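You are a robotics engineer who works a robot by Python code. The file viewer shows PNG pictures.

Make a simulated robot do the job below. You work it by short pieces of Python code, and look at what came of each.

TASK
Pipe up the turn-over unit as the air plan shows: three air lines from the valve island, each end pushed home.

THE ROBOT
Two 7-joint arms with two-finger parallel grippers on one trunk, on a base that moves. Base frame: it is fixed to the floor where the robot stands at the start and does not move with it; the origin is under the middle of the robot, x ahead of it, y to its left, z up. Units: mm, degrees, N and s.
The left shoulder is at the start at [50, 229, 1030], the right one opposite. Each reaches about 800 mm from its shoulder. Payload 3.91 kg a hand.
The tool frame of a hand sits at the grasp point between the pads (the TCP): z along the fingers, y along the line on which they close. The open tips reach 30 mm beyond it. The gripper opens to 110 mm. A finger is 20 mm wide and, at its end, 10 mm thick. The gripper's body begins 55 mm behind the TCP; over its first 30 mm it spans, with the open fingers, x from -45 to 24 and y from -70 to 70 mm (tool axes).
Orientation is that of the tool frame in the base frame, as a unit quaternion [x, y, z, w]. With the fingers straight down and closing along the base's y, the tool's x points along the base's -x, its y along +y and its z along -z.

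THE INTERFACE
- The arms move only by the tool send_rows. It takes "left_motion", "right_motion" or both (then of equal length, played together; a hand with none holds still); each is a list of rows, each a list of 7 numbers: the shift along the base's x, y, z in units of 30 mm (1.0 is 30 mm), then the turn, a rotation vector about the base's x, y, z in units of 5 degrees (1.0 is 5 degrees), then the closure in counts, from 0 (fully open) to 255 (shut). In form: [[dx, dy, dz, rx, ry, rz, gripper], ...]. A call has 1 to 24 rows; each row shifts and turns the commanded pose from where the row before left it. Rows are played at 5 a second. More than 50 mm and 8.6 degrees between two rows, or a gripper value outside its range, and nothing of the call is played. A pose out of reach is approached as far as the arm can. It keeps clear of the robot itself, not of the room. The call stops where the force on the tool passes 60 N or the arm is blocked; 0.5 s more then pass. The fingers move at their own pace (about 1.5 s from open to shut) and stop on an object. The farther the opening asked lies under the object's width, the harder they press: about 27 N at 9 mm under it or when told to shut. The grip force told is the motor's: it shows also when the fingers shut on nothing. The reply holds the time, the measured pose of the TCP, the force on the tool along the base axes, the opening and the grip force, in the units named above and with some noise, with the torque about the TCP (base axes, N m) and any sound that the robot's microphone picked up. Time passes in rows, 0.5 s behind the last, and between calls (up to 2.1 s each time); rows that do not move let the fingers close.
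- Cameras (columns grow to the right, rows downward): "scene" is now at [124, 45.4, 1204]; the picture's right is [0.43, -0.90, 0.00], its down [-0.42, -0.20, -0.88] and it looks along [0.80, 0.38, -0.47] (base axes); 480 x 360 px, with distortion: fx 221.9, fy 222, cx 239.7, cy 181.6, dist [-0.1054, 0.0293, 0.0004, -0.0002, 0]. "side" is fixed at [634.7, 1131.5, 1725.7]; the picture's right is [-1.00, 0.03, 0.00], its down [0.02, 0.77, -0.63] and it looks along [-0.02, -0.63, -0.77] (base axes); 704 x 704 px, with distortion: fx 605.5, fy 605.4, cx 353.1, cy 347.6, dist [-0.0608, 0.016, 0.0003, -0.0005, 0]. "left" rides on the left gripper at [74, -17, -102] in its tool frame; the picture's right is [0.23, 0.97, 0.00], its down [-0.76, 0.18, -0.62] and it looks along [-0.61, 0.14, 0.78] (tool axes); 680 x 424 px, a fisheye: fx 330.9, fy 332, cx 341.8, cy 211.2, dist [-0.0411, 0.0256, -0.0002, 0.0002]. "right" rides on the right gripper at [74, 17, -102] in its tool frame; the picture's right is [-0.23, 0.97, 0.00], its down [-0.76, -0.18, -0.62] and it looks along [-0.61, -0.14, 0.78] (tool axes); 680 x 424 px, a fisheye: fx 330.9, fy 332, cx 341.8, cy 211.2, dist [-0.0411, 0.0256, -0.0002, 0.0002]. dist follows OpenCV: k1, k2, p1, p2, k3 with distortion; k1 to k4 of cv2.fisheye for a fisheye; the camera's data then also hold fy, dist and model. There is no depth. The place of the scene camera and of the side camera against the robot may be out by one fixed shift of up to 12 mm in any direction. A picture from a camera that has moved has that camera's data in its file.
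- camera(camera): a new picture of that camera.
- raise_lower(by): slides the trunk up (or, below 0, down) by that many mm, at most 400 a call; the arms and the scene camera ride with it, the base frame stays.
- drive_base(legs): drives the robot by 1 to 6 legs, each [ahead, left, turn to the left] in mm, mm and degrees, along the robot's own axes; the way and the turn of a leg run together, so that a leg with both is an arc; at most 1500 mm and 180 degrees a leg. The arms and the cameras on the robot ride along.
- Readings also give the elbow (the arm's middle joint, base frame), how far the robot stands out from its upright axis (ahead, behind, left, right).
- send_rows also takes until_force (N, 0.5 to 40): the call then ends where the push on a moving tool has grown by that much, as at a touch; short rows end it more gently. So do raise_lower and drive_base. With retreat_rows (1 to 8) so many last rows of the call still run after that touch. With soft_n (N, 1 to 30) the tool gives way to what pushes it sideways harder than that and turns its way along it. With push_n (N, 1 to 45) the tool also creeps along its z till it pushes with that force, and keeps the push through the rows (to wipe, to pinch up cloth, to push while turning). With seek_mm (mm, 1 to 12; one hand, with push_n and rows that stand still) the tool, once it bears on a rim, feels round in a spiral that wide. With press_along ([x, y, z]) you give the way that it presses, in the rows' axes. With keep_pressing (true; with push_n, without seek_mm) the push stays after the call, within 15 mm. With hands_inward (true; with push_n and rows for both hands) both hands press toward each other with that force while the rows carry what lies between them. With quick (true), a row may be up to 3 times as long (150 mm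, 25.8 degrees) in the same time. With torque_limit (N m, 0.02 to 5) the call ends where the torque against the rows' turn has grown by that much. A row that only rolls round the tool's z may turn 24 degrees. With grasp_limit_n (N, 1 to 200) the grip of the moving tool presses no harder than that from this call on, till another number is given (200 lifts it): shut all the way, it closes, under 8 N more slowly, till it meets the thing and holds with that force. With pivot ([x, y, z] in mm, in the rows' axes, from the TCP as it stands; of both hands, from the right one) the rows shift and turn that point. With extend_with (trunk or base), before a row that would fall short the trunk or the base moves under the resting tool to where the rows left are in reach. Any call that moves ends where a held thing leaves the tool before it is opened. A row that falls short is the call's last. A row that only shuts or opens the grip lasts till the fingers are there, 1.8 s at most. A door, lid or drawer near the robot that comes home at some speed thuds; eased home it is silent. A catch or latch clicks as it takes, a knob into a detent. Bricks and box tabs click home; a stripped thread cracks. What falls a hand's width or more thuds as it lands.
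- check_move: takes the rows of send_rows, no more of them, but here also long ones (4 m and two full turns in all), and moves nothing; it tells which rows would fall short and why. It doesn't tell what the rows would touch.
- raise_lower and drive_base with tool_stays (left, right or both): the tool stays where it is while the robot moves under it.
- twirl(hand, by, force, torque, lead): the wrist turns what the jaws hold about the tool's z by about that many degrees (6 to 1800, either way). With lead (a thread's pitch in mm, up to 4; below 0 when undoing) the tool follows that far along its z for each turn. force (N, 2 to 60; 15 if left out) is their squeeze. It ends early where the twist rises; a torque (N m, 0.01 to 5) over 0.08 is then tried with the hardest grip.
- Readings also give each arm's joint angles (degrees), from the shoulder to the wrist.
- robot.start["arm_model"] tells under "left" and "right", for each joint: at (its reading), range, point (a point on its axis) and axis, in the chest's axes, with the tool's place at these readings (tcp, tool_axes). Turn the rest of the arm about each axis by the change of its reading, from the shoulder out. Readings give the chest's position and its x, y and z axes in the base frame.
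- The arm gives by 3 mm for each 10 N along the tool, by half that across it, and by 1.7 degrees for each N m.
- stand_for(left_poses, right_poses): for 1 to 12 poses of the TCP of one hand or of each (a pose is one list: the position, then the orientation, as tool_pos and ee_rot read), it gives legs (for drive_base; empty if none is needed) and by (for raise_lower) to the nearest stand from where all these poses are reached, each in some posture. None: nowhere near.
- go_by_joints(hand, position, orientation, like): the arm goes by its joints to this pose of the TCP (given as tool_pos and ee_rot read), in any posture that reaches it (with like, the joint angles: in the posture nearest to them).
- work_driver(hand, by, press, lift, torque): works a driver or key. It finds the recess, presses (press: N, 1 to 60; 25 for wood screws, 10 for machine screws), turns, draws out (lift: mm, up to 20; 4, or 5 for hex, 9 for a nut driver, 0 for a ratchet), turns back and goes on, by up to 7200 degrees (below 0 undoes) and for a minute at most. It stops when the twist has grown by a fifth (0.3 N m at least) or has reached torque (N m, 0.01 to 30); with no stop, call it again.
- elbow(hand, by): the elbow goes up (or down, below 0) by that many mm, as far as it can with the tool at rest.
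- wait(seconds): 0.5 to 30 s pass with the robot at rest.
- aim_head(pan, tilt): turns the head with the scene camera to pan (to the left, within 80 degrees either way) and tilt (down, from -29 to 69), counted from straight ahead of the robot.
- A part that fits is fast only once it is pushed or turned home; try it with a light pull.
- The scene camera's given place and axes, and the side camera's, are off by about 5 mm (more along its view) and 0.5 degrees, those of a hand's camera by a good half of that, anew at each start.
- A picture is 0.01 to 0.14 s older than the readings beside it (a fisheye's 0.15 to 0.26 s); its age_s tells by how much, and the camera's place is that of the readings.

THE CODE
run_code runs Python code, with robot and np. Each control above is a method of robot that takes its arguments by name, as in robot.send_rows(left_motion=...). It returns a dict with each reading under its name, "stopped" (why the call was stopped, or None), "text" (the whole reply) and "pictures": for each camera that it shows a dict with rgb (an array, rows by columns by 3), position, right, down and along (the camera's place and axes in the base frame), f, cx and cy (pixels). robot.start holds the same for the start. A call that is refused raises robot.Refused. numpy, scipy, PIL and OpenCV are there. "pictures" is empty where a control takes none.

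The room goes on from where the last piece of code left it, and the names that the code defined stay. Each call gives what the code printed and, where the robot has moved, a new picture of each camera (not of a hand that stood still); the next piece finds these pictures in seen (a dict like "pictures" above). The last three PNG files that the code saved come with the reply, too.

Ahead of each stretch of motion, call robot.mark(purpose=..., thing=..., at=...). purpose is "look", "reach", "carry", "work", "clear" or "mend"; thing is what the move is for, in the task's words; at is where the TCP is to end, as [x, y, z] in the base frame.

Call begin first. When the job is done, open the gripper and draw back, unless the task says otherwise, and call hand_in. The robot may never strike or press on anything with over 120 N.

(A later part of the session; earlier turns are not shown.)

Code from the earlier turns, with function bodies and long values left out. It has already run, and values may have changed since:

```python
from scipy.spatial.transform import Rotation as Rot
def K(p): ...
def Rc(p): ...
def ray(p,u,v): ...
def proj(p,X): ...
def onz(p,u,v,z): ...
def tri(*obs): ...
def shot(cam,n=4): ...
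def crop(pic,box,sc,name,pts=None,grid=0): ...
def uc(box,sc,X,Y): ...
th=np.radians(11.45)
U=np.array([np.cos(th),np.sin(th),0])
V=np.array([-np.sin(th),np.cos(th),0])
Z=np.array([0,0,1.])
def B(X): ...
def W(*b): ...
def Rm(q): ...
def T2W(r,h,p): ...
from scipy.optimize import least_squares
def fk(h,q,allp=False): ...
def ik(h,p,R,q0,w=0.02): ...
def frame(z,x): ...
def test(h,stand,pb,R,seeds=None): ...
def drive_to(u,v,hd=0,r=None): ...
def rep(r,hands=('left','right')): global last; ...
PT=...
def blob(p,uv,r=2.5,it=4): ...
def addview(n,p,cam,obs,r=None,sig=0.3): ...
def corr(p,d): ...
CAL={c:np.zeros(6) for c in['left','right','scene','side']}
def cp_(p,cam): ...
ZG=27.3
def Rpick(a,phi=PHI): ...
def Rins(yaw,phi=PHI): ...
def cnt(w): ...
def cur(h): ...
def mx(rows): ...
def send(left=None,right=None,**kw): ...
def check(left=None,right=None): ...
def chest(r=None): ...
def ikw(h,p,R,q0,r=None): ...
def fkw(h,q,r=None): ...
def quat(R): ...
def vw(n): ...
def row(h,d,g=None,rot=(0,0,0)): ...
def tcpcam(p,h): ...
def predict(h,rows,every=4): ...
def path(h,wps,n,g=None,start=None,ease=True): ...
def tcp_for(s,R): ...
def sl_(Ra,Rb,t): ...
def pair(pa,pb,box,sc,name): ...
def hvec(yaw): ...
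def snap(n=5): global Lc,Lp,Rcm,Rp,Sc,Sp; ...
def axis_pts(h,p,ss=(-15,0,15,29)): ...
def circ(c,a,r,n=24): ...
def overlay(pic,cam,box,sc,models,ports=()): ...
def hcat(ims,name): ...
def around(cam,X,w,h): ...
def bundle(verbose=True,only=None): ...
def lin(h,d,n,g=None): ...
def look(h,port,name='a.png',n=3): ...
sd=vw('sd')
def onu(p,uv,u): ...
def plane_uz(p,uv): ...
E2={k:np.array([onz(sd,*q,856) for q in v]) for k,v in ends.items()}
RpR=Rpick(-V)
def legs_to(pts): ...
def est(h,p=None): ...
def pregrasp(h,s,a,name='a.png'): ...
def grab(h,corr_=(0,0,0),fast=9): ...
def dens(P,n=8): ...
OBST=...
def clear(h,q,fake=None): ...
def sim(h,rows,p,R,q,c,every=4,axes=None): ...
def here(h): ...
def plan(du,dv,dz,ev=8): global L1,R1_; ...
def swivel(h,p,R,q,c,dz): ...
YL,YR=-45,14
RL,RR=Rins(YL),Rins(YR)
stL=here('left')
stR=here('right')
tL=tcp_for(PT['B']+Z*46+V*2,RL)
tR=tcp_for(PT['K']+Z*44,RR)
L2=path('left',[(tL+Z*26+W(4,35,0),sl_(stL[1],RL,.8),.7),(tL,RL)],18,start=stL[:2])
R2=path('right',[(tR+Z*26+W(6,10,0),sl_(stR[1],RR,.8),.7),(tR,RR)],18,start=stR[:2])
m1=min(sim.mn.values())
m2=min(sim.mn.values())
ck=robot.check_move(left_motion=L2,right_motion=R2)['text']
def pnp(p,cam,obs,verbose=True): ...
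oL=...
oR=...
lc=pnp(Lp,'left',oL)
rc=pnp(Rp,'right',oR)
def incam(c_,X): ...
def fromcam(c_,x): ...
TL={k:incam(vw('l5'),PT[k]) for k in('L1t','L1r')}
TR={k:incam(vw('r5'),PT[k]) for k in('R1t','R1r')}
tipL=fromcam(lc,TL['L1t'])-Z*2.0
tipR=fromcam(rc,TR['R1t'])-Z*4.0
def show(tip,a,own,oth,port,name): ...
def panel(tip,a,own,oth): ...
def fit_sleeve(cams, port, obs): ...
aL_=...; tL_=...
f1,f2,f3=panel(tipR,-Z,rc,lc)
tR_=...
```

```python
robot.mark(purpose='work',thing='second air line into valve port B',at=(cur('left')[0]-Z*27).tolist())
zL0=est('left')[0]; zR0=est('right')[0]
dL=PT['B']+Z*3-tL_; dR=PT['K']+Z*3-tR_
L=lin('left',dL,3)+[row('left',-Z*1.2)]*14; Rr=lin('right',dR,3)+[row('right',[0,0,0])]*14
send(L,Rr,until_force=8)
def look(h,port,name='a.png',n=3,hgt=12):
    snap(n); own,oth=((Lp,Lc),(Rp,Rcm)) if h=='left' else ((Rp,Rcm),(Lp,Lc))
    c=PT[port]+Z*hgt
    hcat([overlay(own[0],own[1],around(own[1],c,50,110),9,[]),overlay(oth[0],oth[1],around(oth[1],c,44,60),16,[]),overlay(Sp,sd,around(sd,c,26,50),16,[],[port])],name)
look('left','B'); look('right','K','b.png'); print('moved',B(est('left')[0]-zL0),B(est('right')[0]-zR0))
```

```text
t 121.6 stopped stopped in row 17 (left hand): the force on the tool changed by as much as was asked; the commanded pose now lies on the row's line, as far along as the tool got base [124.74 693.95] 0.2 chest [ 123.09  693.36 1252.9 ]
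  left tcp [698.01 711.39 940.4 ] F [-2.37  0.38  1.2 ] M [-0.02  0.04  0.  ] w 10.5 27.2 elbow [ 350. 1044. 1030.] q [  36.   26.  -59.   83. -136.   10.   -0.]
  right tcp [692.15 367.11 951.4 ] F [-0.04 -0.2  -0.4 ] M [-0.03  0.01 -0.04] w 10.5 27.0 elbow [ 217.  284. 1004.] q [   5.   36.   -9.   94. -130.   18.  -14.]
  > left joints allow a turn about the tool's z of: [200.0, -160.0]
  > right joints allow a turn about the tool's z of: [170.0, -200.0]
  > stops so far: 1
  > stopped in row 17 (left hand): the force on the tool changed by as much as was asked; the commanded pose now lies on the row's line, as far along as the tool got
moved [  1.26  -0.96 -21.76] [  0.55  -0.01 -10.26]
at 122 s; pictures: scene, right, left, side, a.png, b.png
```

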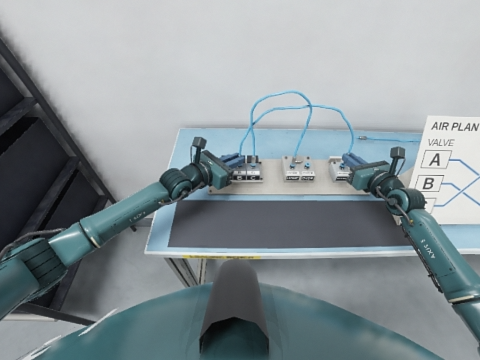

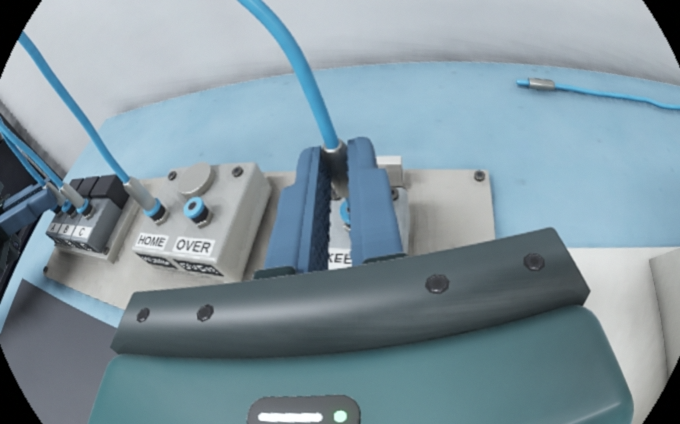

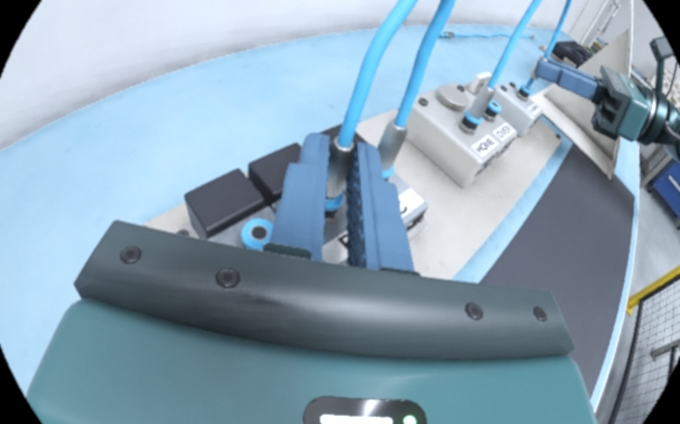

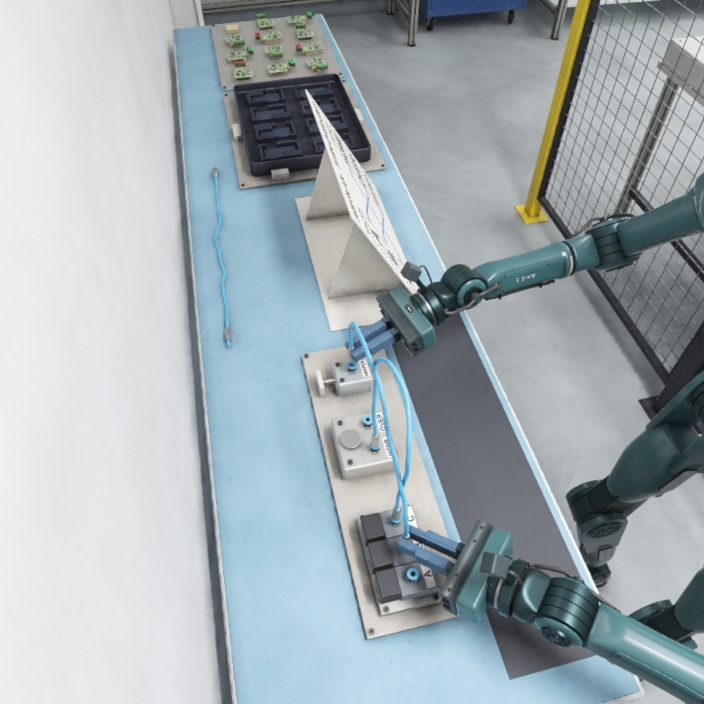

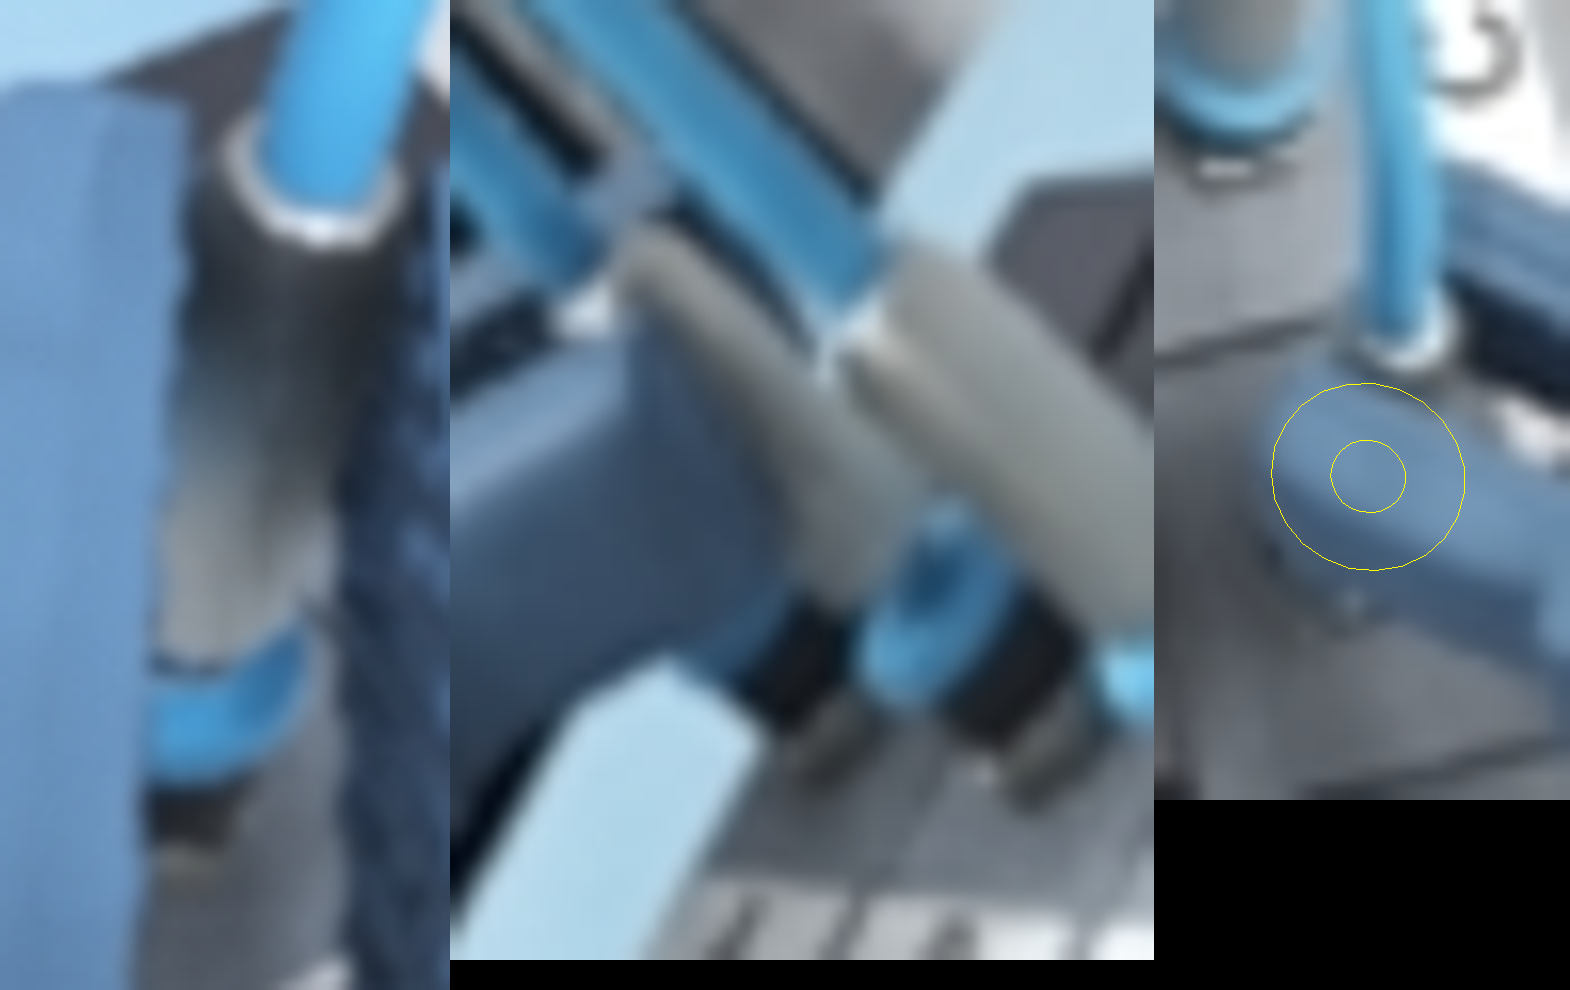

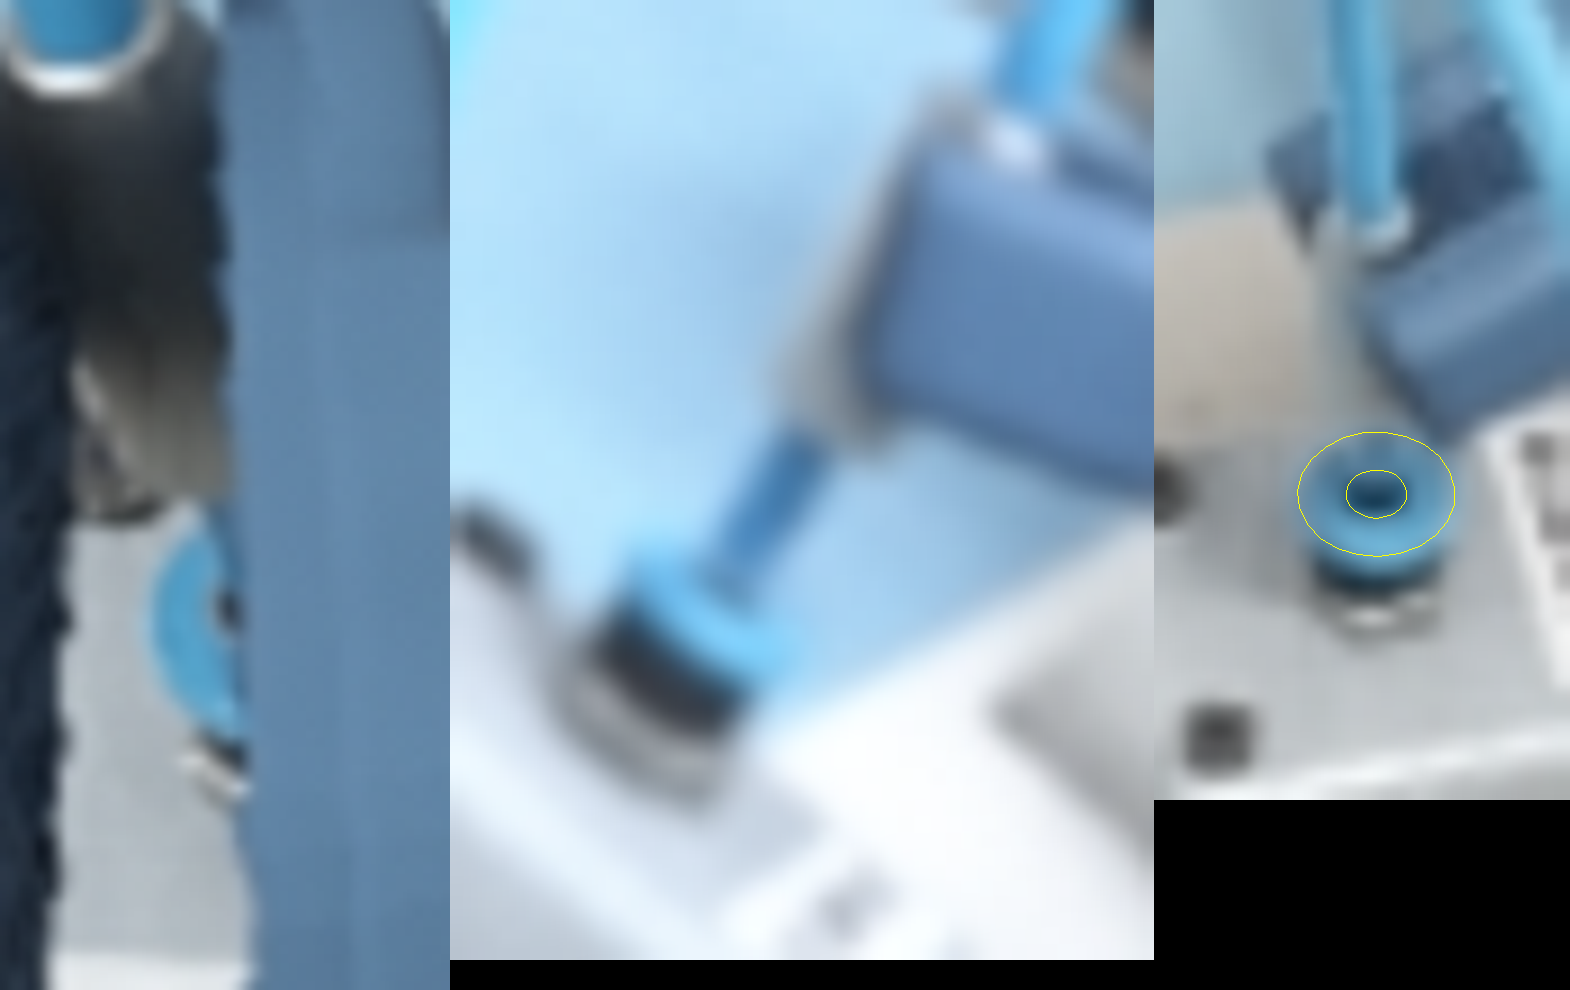

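```python
def seat(h,depth,thing):
    F=np.array(last[h+'_force']); side_=np.r_[F[:2],0]*0.15
    n=int(round(depth/1.4))
    r=send(**{h:[row(h,-Z*depth/n+side_/n)]*n},until_force=22)
    if 'snap' not in r['text']: print('NO SNAP'); return False
    z0=r[h+'_tool_pos'][2]; Fz=r[h+'_force'][2]
    r=send(**{h:lin(h,Z*(Fz+7)/1.4,5)+[row(h,[0,0,0])]*2})
    F=r[h+'_force'][2]
    if F<-3 and r[h+'_tool_pos'][2]<z0+4.5:
        robot.mark(purpose='clear',thing=thing,at=cur(h)[0].tolist())
        send(**{h:lin(h,Z*F/1.6,2)+[row(h,[0,0,0],cnt(26))]}); return True
    print('PULL UNCLEAR'); return False
ok=seat('left',19,'second air line, valve end')
look('left','B'); look('right','K','b.png')
```

```text
t 124.6 stopped None base [124.74 693.95] 0.2 chest [ 121.21  692.62 1253.5 ]
  left tcp [699.07 711.08 934.5 ] F [-5.21  3.5  19.1 ] M [-0.34 -0.27 -0.04] w 10.6 27.0 elbow [ 352. 1046. 1030.] q [  37.   26.  -62.   80. -134.    5.   -1.]
  > left joints allow a turn about the tool's z of: [200.0, -180.0]
  > heard: snap
  > stops so far: 1
t 126.1 stopped None base [124.84 693.93] 0.2 chest [ 123.48  691.75 1253.4 ]
  left tcp [699.8  711.13 936.4 ] F [ 2.23 -3.61 -5.9 ] M [-0.07  0.   -0.03] w 10.5 26.6 elbow [ 352. 1043. 1028.] q [  37.   26.  -60.   82. -135.   10.   -1.]
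  > left_mean force: [1.84, -3.53, -5.87]
  > right_mean force: [0.05, 0.12, -0.08]
  > left joints allow a turn about the tool's z of: [200.0, -160.0]
  > stops so far: 1
t 127.0 stopped None base [124.74 693.95] 0.2 chest [ 124.17  692.64 1254.2 ]
  left tcp [700.5  710.58 936.7 ] F [ 0.35 -0.28  0.9 ] M [-0.01 -0.02  0.01] w 25.6 0.1 elbow [ 352. 1042. 1031.] q [  37.   26.  -60.   82. -135.   10.   -1.]
  > left joints allow a turn about the tool's z of: [200.0, -160.0]
  > stops so far: 1
at 127 s; pictures: scene, left, side, a.png, b.png
```

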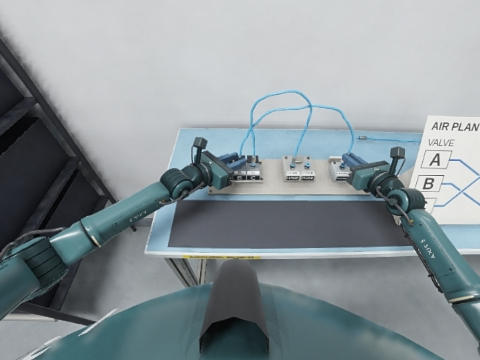

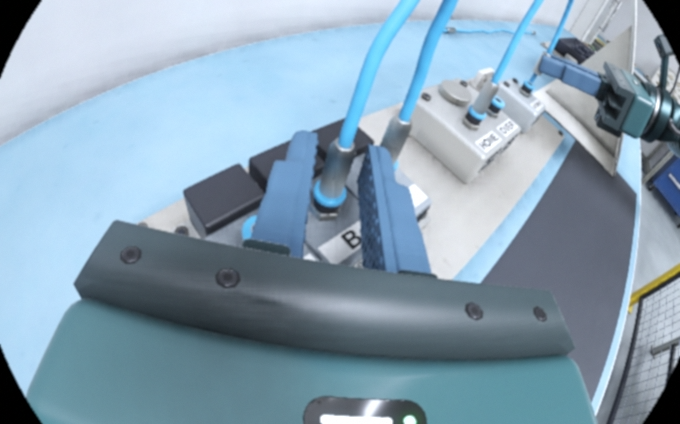

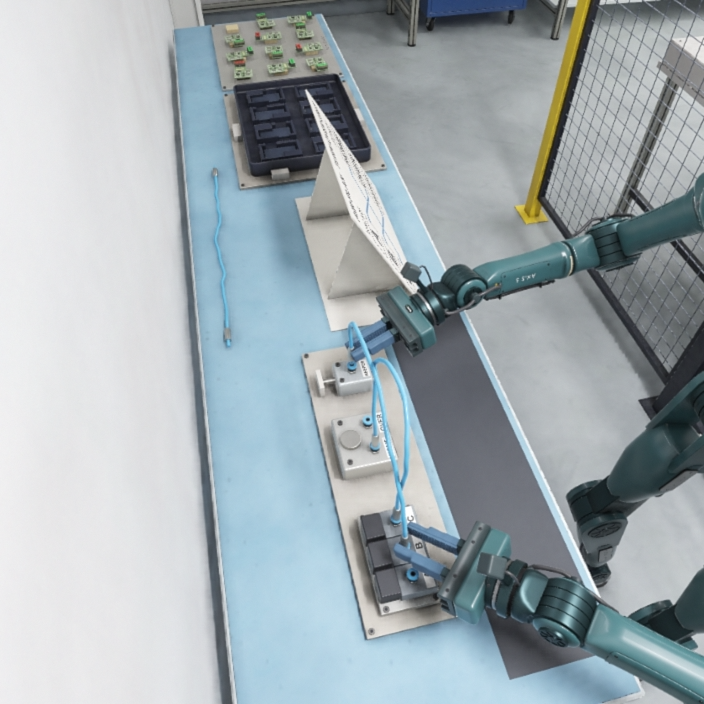

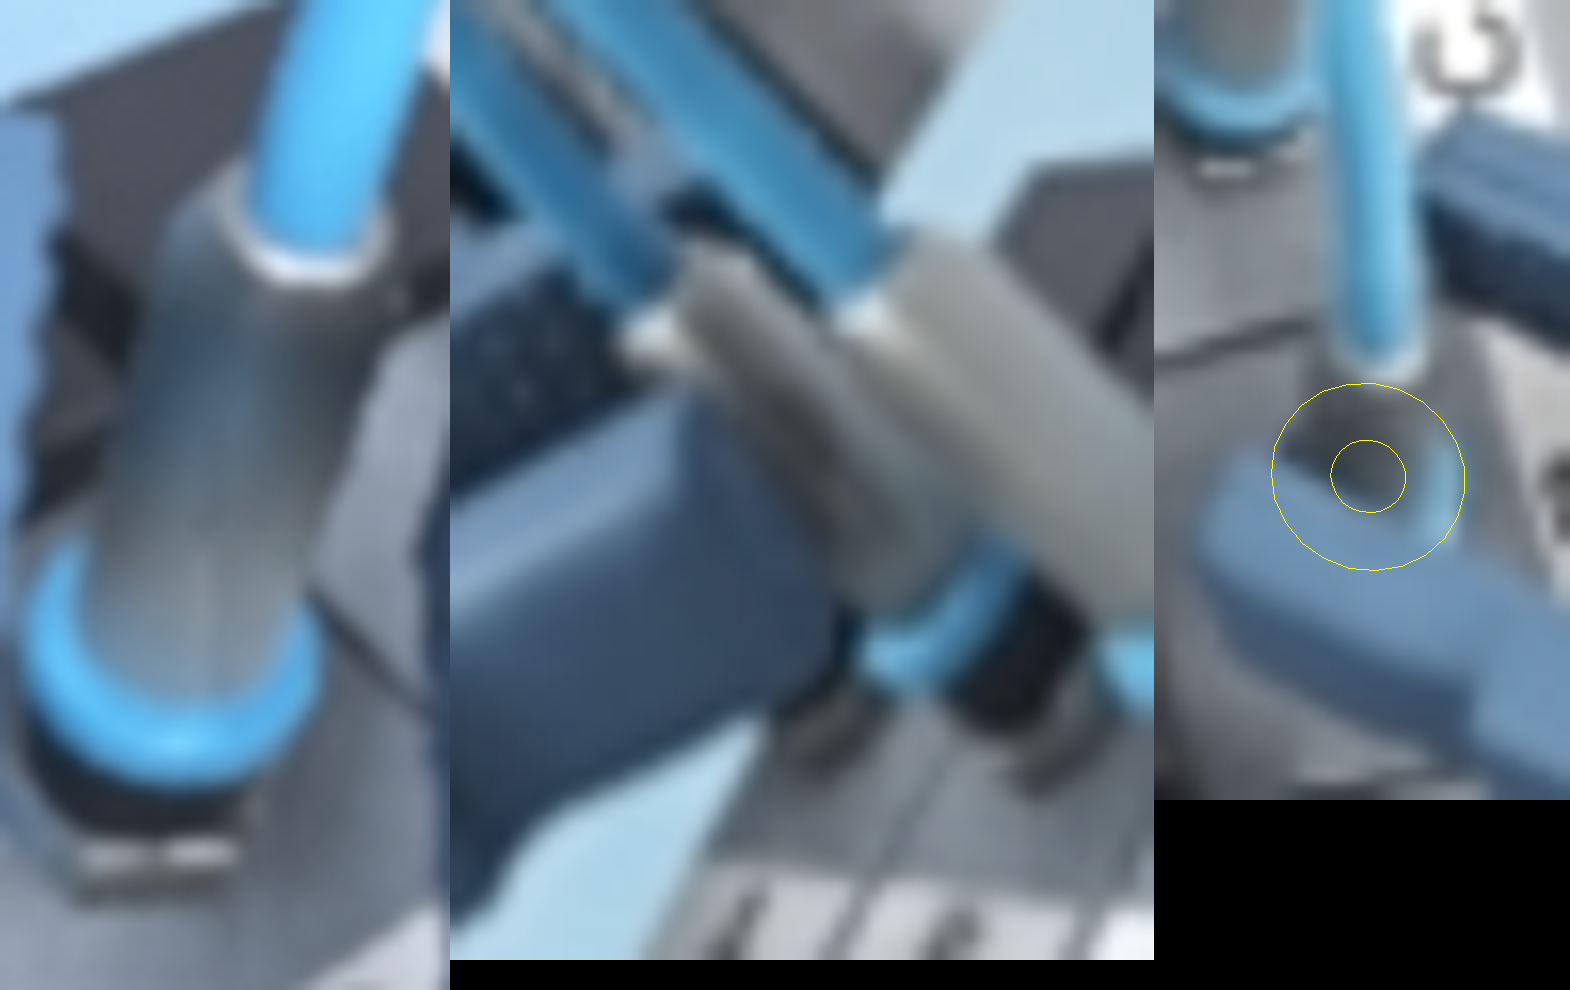

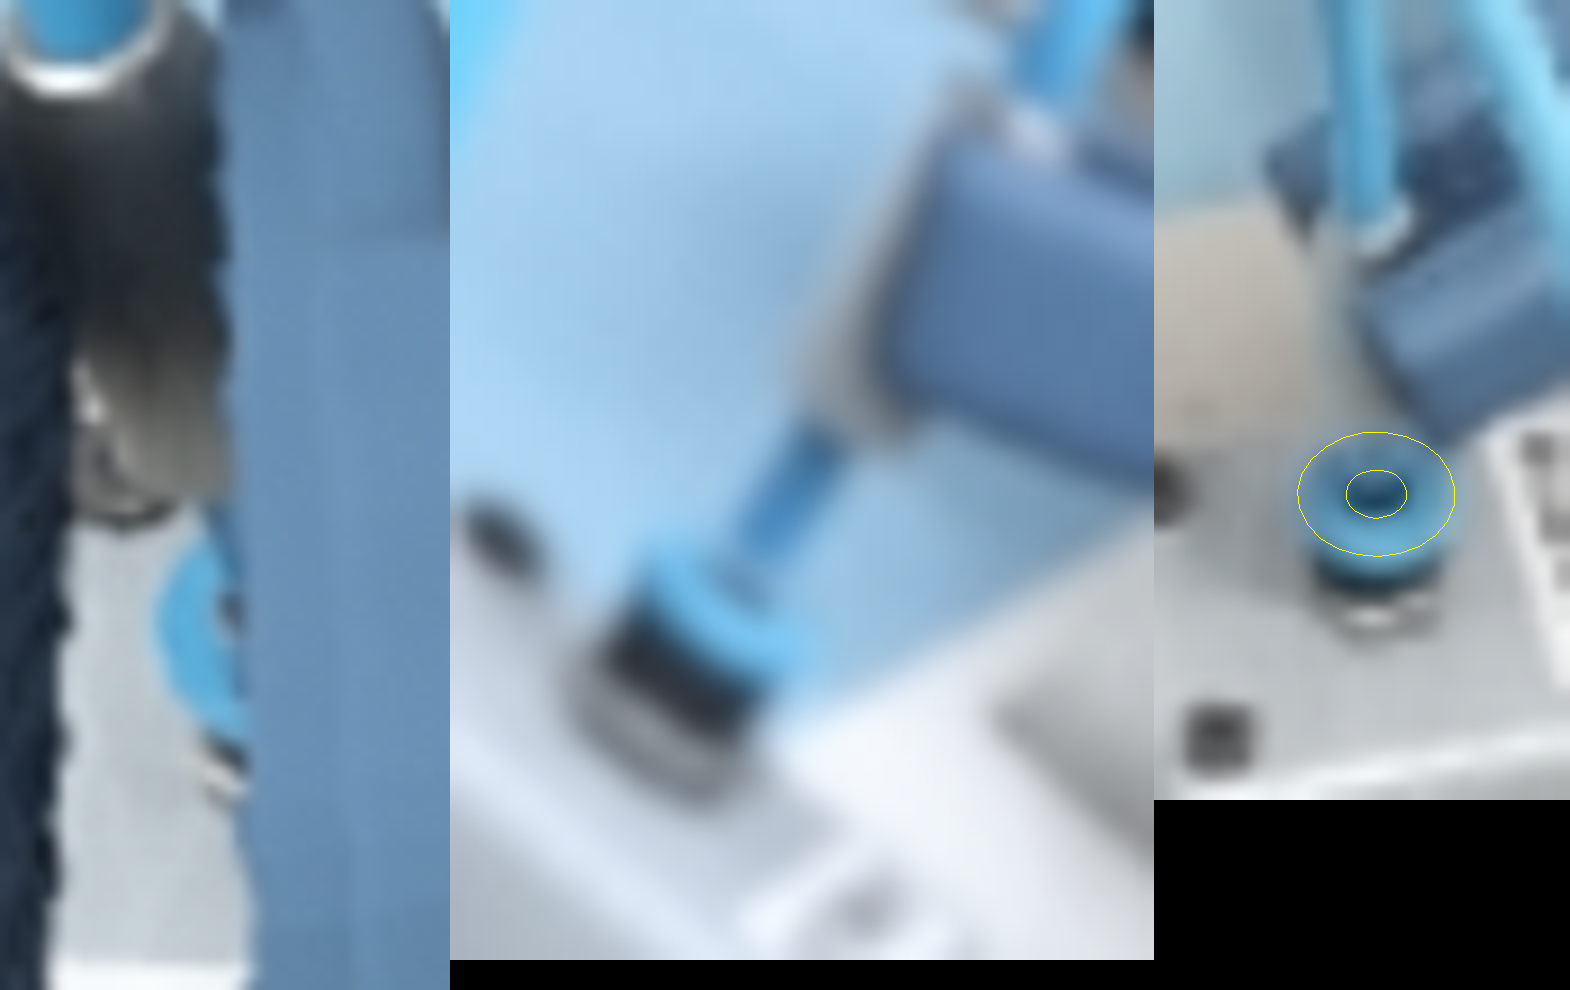

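```python
robot.mark(purpose='work',thing='second air line into port KEEPER',at=(cur('right')[0]-Z*17).tolist())
zR0=est('right')[0]
r=send(right=[row('right',W(-0.3,0,-1.2))]+[row('right',-Z*1.2)]*13,until_force=8)
dz=(est('right')[0]-zR0)[2]; print('dz',dz)
if dz<-8:
    ok=seat('right',19-max(0,r['right_force'][2]-1.5)/1.4,'second air line, KEEPER end')
look('right','K')
```

```text
t 130.6 stopped stopped in row 14 (right hand): the force on the tool changed by as much as was asked; the commanded pose now lies on the row's line, as far along as the tool got base [124.84 693.93] 0.2 chest [ 123.87  692.7  1254.1 ]
  right tcp [691.42 366.54 939.8 ] F [-0.22 -0.57  2.2 ] M [ 0.   -0.09 -0.01] w 10.5 26.7 elbow [ 215.  282. 1003.] q [   5.   37.  -11.   92. -128.   15.  -16.]
  > right joints allow a turn about the tool's z of: [180.0, -200.0]
  > stops so far: 1
  > stopped in row 14 (right hand): the force on the tool changed by as much as was asked; the commanded pose now lies on the row's line, as far along as the tool got
dz -11.329882817312296
t 133.4 stopped None base [124.74 693.95] 0.2 chest [ 121.99  693.99 1252.7 ]
  right tcp [691.66 367.2  933.2 ] F [-2.84  1.09 18.3 ] M [ 0.1  -0.31  0.06] w 10.5 26.8 elbow [ 217.  282. 1010.] q [   5.   38.  -13.   90. -125.   11.  -18.]
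  > right joints allow a turn about the tool's z of: [200.0, -200.0]
  > heard: snap
  > stops so far: 1
t 134.9 stopped None base [124.74 693.95] 0.2 chest [ 125.5   691.65 1253.4 ]
  right tcp [693.81 366.26 934.6 ] F [ 0.78 -1.18 -7.5 ] M [-0.04  0.15  0.01] w 10.5 27.0 elbow [ 217.  283. 1004.] q [   5.   36.  -11.   91. -128.   16.  -16.]
  > left_mean force: [0.22, -0.19, -0.09]
  > right_mean force: [1.99, 0.35, -6.68]
  > right joints allow a turn about the tool's z of: [180.0, -200.0]
  > stops so far: 1
t 136.5 stopped None base [124.74 693.95] 0.2 chest [ 124.41  693.3  1253.5 ]
  right tcp [692.38 366.75 934.2 ] F [-0.29  0.57  0.6 ] M [-0.01 -0.02 -0.02] w 25.8 0.0 elbow [ 219.  285. 1005.] q [   5.   37.  -11.   91. -127.   14.  -17.]
  > right joints allow a turn about the tool's z of: [180.0, -200.0]
  > stops so far: 1
at 137 s; pictures: scene, right, side, a.png
```

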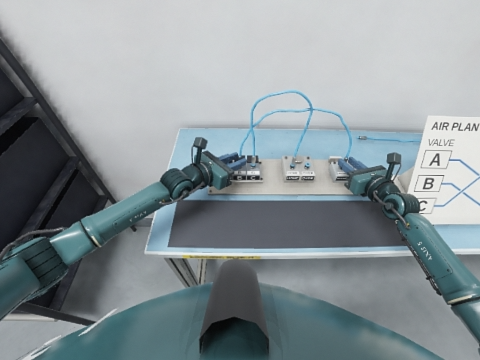

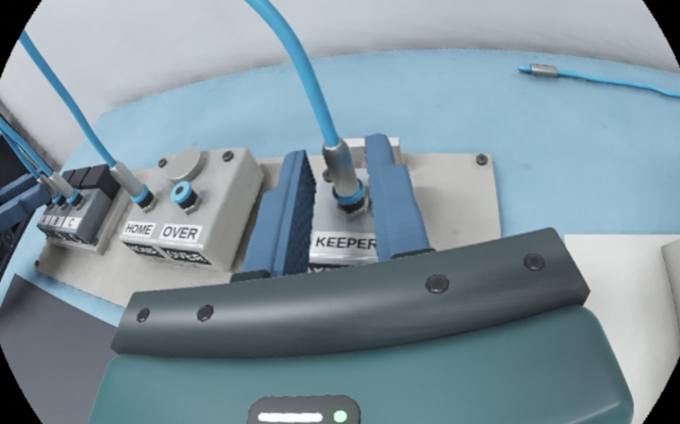

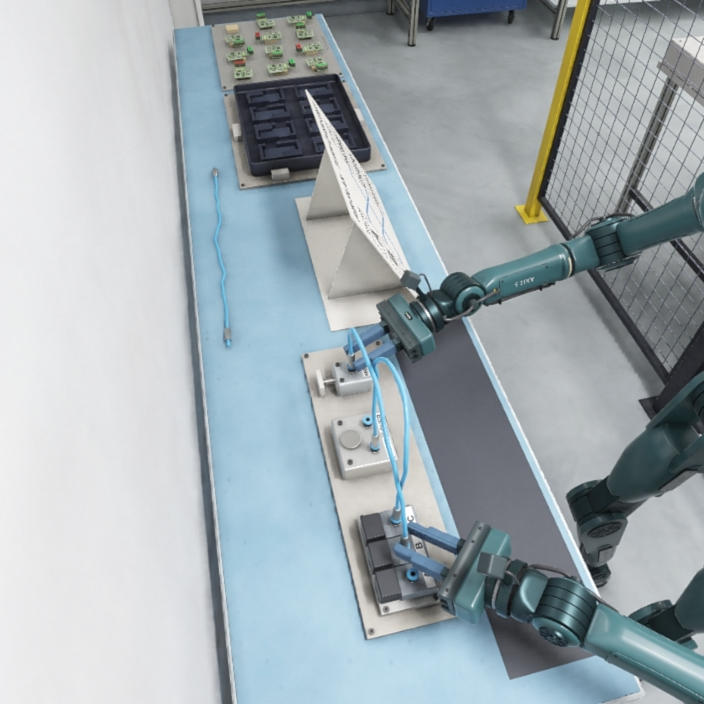

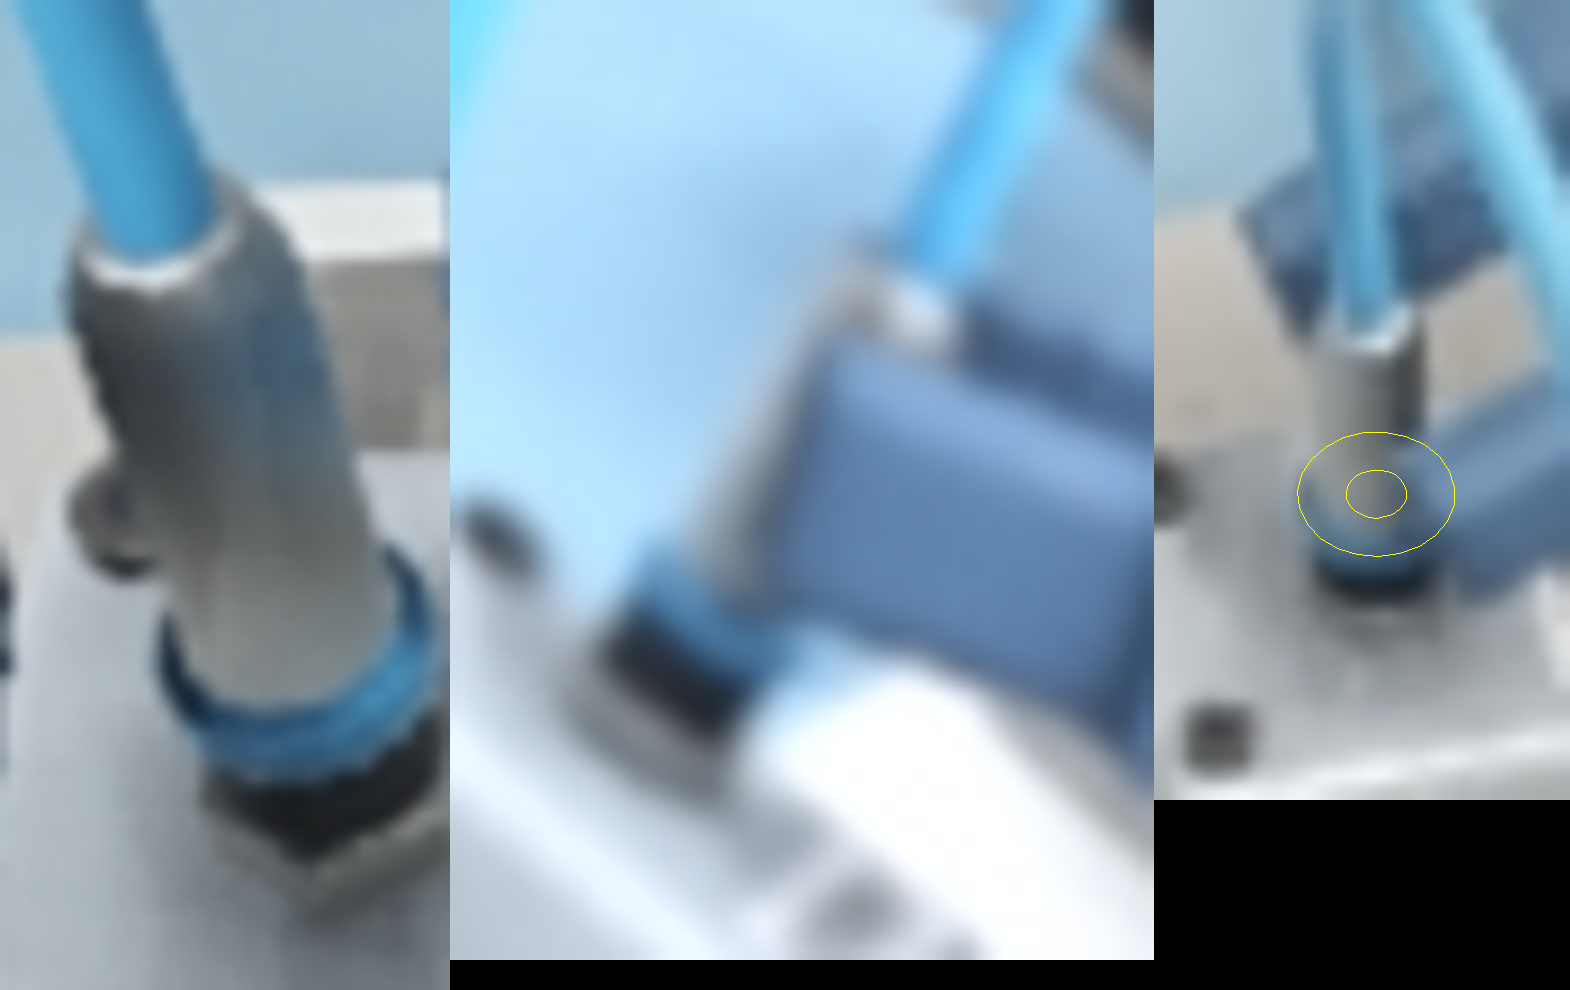

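```python
sc4=shot('scene',4); c4=cp_(sc4,'scene'); sp4=shot('side',4)
crop(sc4,(230,80,370,190),8,'a.png',grid=10); crop(sp4,(335,315,435,560),5,'b.png',grid=10)
a3=E2['3a'][0]-E2['3a'][2]; a3/=np.linalg.norm(a3); R3a=Rpick(a3); s3=W(919.6,207,856); g3=s3-R3a[:,2]*ZG
OBST['arch1']=dens(np.array([[716,651,910],[716,653,960],[700,662,1089],[695,651,1120],[690,620,1138],[690,580,1146],[695,539,1125],[700,519,1094],[710,524,1020],[716,530,950],[716,530,910.]]))
OBST['arch2']=dens(np.array([[716,692,910],[716,692,960],[718,672,1030],[720,630,1075],[722,560,1098],[722,480,1098],[720,420,1080],[718,380,1020],[716,373,950],[716,373,910.]]))
stL=here('left'); stR=here('right'); c=stL[3]
bu,bv=B([*last['robot x, y, heading'][:2],0])[:2]; hd0=last['robot x, y, heading'][2]-np.degrees(th)
def Rz(a): return Rot.from_euler('z',np.radians(a)).as_matrix()
S3=(312,118,-20)
Rw=Rz(hd0-S3[2])@R3a
pl,Rl=stL[:2]; pr,Rr_=stR[:2]
L=path('left',[(pl-hvec(YL)*45+Z*14,None,.2),(W(610,830,1040),sl_(Rl,Rw,.5),.6),(W(bu+455,bv+245,1150),Rw)],24,cnt(26),start=stL[:2])
Rr=path('right',[(pr-hvec(YR)*45+Z*14,None,.2),(W(610,390,1060),sl_(Rr_,RpR,.5),.6),(W(bu+464,bv-269,1190),RpR)],24,cnt(28),start=stR[:2])
print(mx(L),mx(Rr))
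eL=sim('left',L,*stL,every=6); eR=sim('right',Rr,*stR,every=4)
def standfake(u,v,hd,z): return {'chest position':W(u,v,z),'chest axes':Rz(np.degrees(th)+hd).T}
def drivecheck(qs,pts,z):
    for (a,b) in zip(pts[:-1],pts[1:]):
        for h,q in qs.items():
            m={};um=0
            for t in np.linspace(0,1,15):
                fk_=standfake(*(np.array(a)+(np.array(b)-np.array(a))*t),z); um=max(um,fkw(h,q,fk_)[0]@U)
                for kk,x in clear(h,q,fk_).items(): m[kk]=min(m.get(kk,1e9),x)
            print('drive',h,b,m,'end',B(fkw(h,q,fk_)[0]).round(),'max u',round(um))
drivecheck({'left':eL[2],'right':eR[2]},[(bu,bv,hd0),(120,150,-5),S3],c[2])
f3_=standfake(*S3,c[2]); p,R,_=fkw('left',eL[2],f3_)
rows=path('left',[(g3+W(-25,0,130),R3a,.55),(g3,R3a)],10,start=(p,R)); e3=sim('left',rows,p,R,eL[2],f3_['chest position'],2,axes=f3_['chest axes'])
rows=path('left',[(g3+W(-8,10,175),R3a)],6,start=e3[:2]); e4=sim('left',rows,*e3,f3_['chest position'],3,axes=f3_['chest axes'])
drivecheck({'left':e4[2],'right':eR[2]},[S3,(287,610,0)],c[2])
print(robot.check_move(left_motion=L,right_motion=Rr)['text'])
```

```text
(np.float64(19.8), np.float64(6.0)) (np.float64(19.1), np.float64(7.3))
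left 6 tcp [668. 743. 951.] elbow [ 320. 1077. 1028.] [  31.   33.  -55.   94. -137.   13.    1.] 0.0 {'arch1': 140, 'sign': 499, 'arch2': 115}
left 12 tcp [ 622.  806. 1014.] elbow [ 354. 1134. 1115.] [  50.   46.  -59.  111. -119.   58.   -1.] 0.0 {'arch1': 151, 'sign': 538, 'arch2': 184}
left 18 tcp [ 592.  881. 1091.] elbow [ 398. 1128. 1190.] [  72.   44.  -62.  106. -101.  100.   -9.] 0.0 {'arch1': 172, 'sign': 550, 'arch2': 220}
left 24 tcp [ 580.  939. 1150.] elbow [ 410. 1122. 1276.] [ 95.  43. -82.  98. -90. 115. -18.] 0.0 {'arch1': 196, 'sign': 572, 'arch2': 245}
  min {'arch1': 101, 'sign': 471, 'arch2': 74}
right 4 tcp [663. 357. 940.] elbow [ 188.  272. 1010.] [  -2.   39.   -7.   97. -127.   15.  -15.] 0.0 {'arch1': 174, 'sign': 33, 'arch2': 100}
right 8 tcp [637. 359. 964.] elbow [ 180.  237. 1042.] [  -5.   48.   -5.  106. -127.   27.  -14.] 0.0 {'arch1': 184, 'sign': 41, 'arch2': 123}
right 12 tcp [ 617.  380. 1027.] elbow [ 230.  196. 1108.] [  13.   61.  -13.  115. -118.   58.  -18.] 0.0 {'arch1': 149, 'sign': 85, 'arch2': 122}
right 16 tcp [ 603.  399. 1092.] elbow [ 316.  215. 1134.] [  44.   56.  -28.  112. -113.   96.  -28.] 0.0 {'arch1': 129, 'sign': 135, 'arch2': 125}
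right 20 tcp [ 593.  414. 1149.] elbow [ 381.  236. 1204.] [  73.   50.  -52.  105. -104.  115.  -34.] 0.0 {'arch1': 131, 'sign': 189, 'arch2': 149}
right 24 tcp [ 589.  425. 1190.] elbow [ 398.  253. 1301.] [102.  47. -84.  98. -90. 115. -40.] 0.0 {'arch1': 139, 'sign': 231, 'arch2': 167}
  min {'arch1': 129, 'sign': 32, 'arch2': 76}
drive left (120, 150, -5) {'arch1': 72, 'sign': 108, 'arch2': 127} end [ 596.  352. 1150.] max u 596
drive right (120, 150, -5) {'arch1': 139, 'sign': 139, 'arch2': 167} end [ 557. -160. 1190.] max u 589
drive left (312, 118, -20) {'arch1': 110, 'sign': 82, 'arch2': 119} end [ 824.  190. 1150.] max u 824
drive right (312, 118, -20) {'arch1': 576, 'sign': 132, 'arch2': 488} end [ 654. -295. 1190.] max u 654
left 2 tcp [ 848.  194. 1114.] elbow [ 730.  420. 1262.] [ 92.  43. -84.  94. -94. 111. -22.] 0.0 {'arch1': 119, 'sign': 119, 'arch2': 108}
left 4 tcp [ 878.  199. 1058.] elbow [ 732.  413. 1241.] [ 87.  42. -87.  87. -99. 104. -27.] 0.0 {'arch1': 108, 'sign': 129, 'arch2': 90}
left 6 tcp [900. 200. 992.] elbow [ 734.  399. 1214.] [  81.   39.  -90.   79. -104.   96.  -31.] 0.0 {'arch1': 104, 'sign': 108, 'arch2': 68}
left 8 tcp [914. 200. 928.] elbow [ 734.  381. 1186.] [  75.   35.  -92.   70. -106.   88.  -34.] 0.0 {'arch1': 103, 'sign': 86, 'arch2': 48}
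left 10 tcp [919. 200. 882.] elbow [ 731.  364. 1165.] [  71.   32.  -93.   63. -108.   83.  -37.] 0.0 {'arch1': 106, 'sign': 70, 'arch2': 36}
  min {'arch1': 103, 'sign': 70, 'arch2': 36}
left 3 tcp [915. 205. 970.] elbow [ 735.  391. 1205.] [  79.   37.  -91.   73. -105.   93.  -34.] 0.0 {'arch1': 105, 'sign': 103, 'arch2': 62}
left 6 tcp [ 911.  210. 1057.] elbow [ 735.  405. 1242.] [  87.   40.  -88.   78. -101.  102.  -34.] 0.0 {'arch1': 116, 'sign': 135, 'arch2': 94}
  min {'arch1': 104, 'sign': 78, 'arch2': 40}
drive left (287, 610, 0) {'arch1': 30, 'sign': 135, 'arch2': 78} end [ 819.  901. 1057.] max u 911
drive right (287, 610, 0) {'arch1': 151, 'sign': 122, 'arch2': 152} end [ 750.  339. 1190.] max u 750
every row is in reach
at 137 s; pictures: scene, side, a.png, b.png
```

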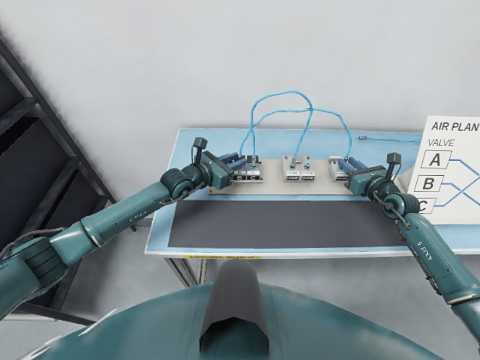

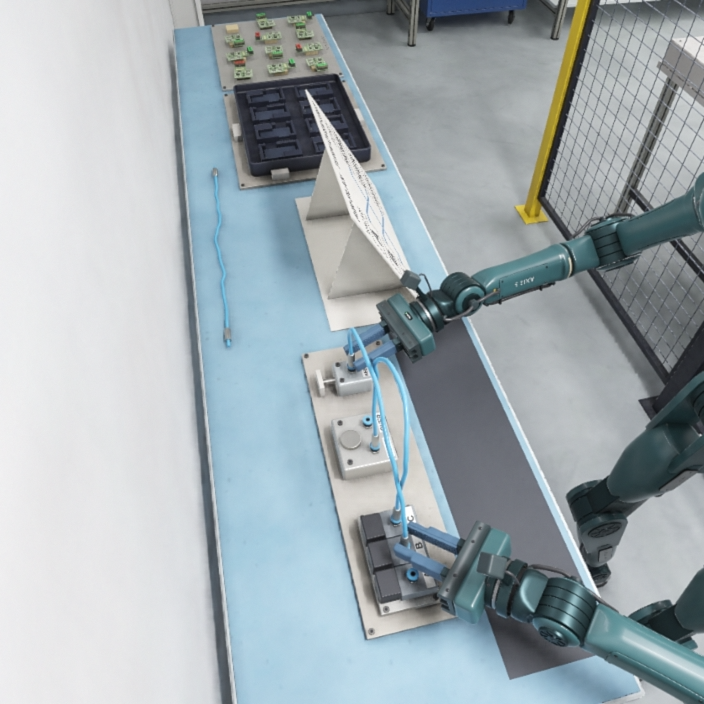

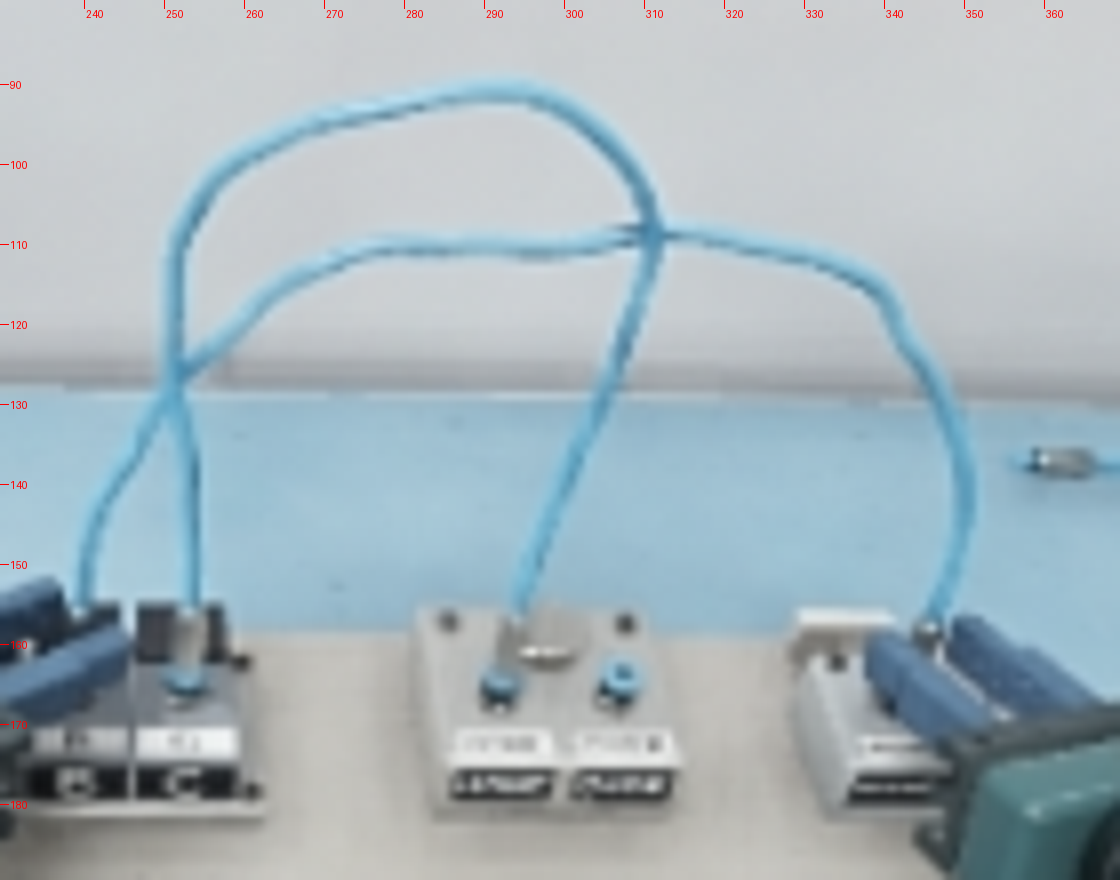

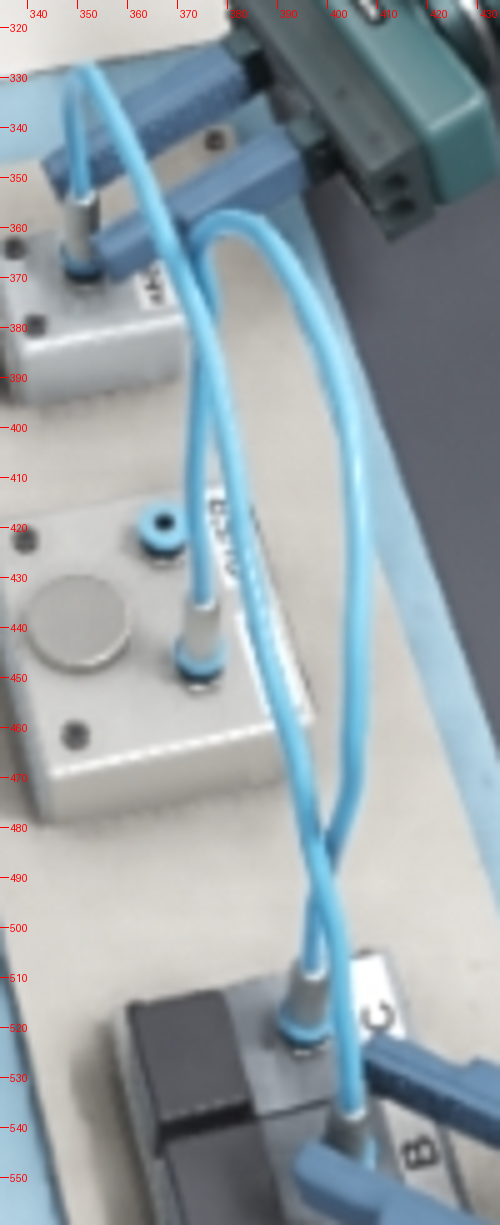

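```python
print('arch2',[B(onu(c4,q,720)).round().tolist() for q in [(262,117),(278,110),(312,108.5),(338,114),(347,130),(350,142)]])
robot.mark(purpose='clear',thing='second air line',at=W(bu+455,bv+245,1150).tolist())
r=send(L,Rr)
```

```text
arch2 [[720.0, 637.0, 1070.0], [720.0, 599.0, 1090.0], [720.0, 516.0, 1097.0], [720.0, 447.0, 1084.0], [720.0, 406.0, 1036.0], [720.0, 382.0, 995.0]]
t 141.8 stopped None base [124.84 693.93] 0.2 chest [ 123.39  693.3  1254.2 ]
  left tcp [ 579.23  939.   1151.4 ] F [-0.39  0.08 -0.5 ] M [0.01 0.03 0.04] w 25.6 0.1 elbow [ 408. 1121. 1284.] q [ 97.  44. -85.  98. -88. 113. -18.]
  right tcp [ 588.72  425.19 1190.  ] F [-0.25  0.26 -0.4 ] M [ 0.03  0.01 -0.01] w 27.6 0.1 elbow [ 399.  255. 1302.] q [101.  47. -84.  98. -90. 115. -40.]
  > left joints allow a turn about the tool's z of: [150.0, -190.0]
  > right joints allow a turn about the tool's z of: [210.0, -130.0]
  > stops so far: 1
at 142 s; pictures: scene, right, left, side
```

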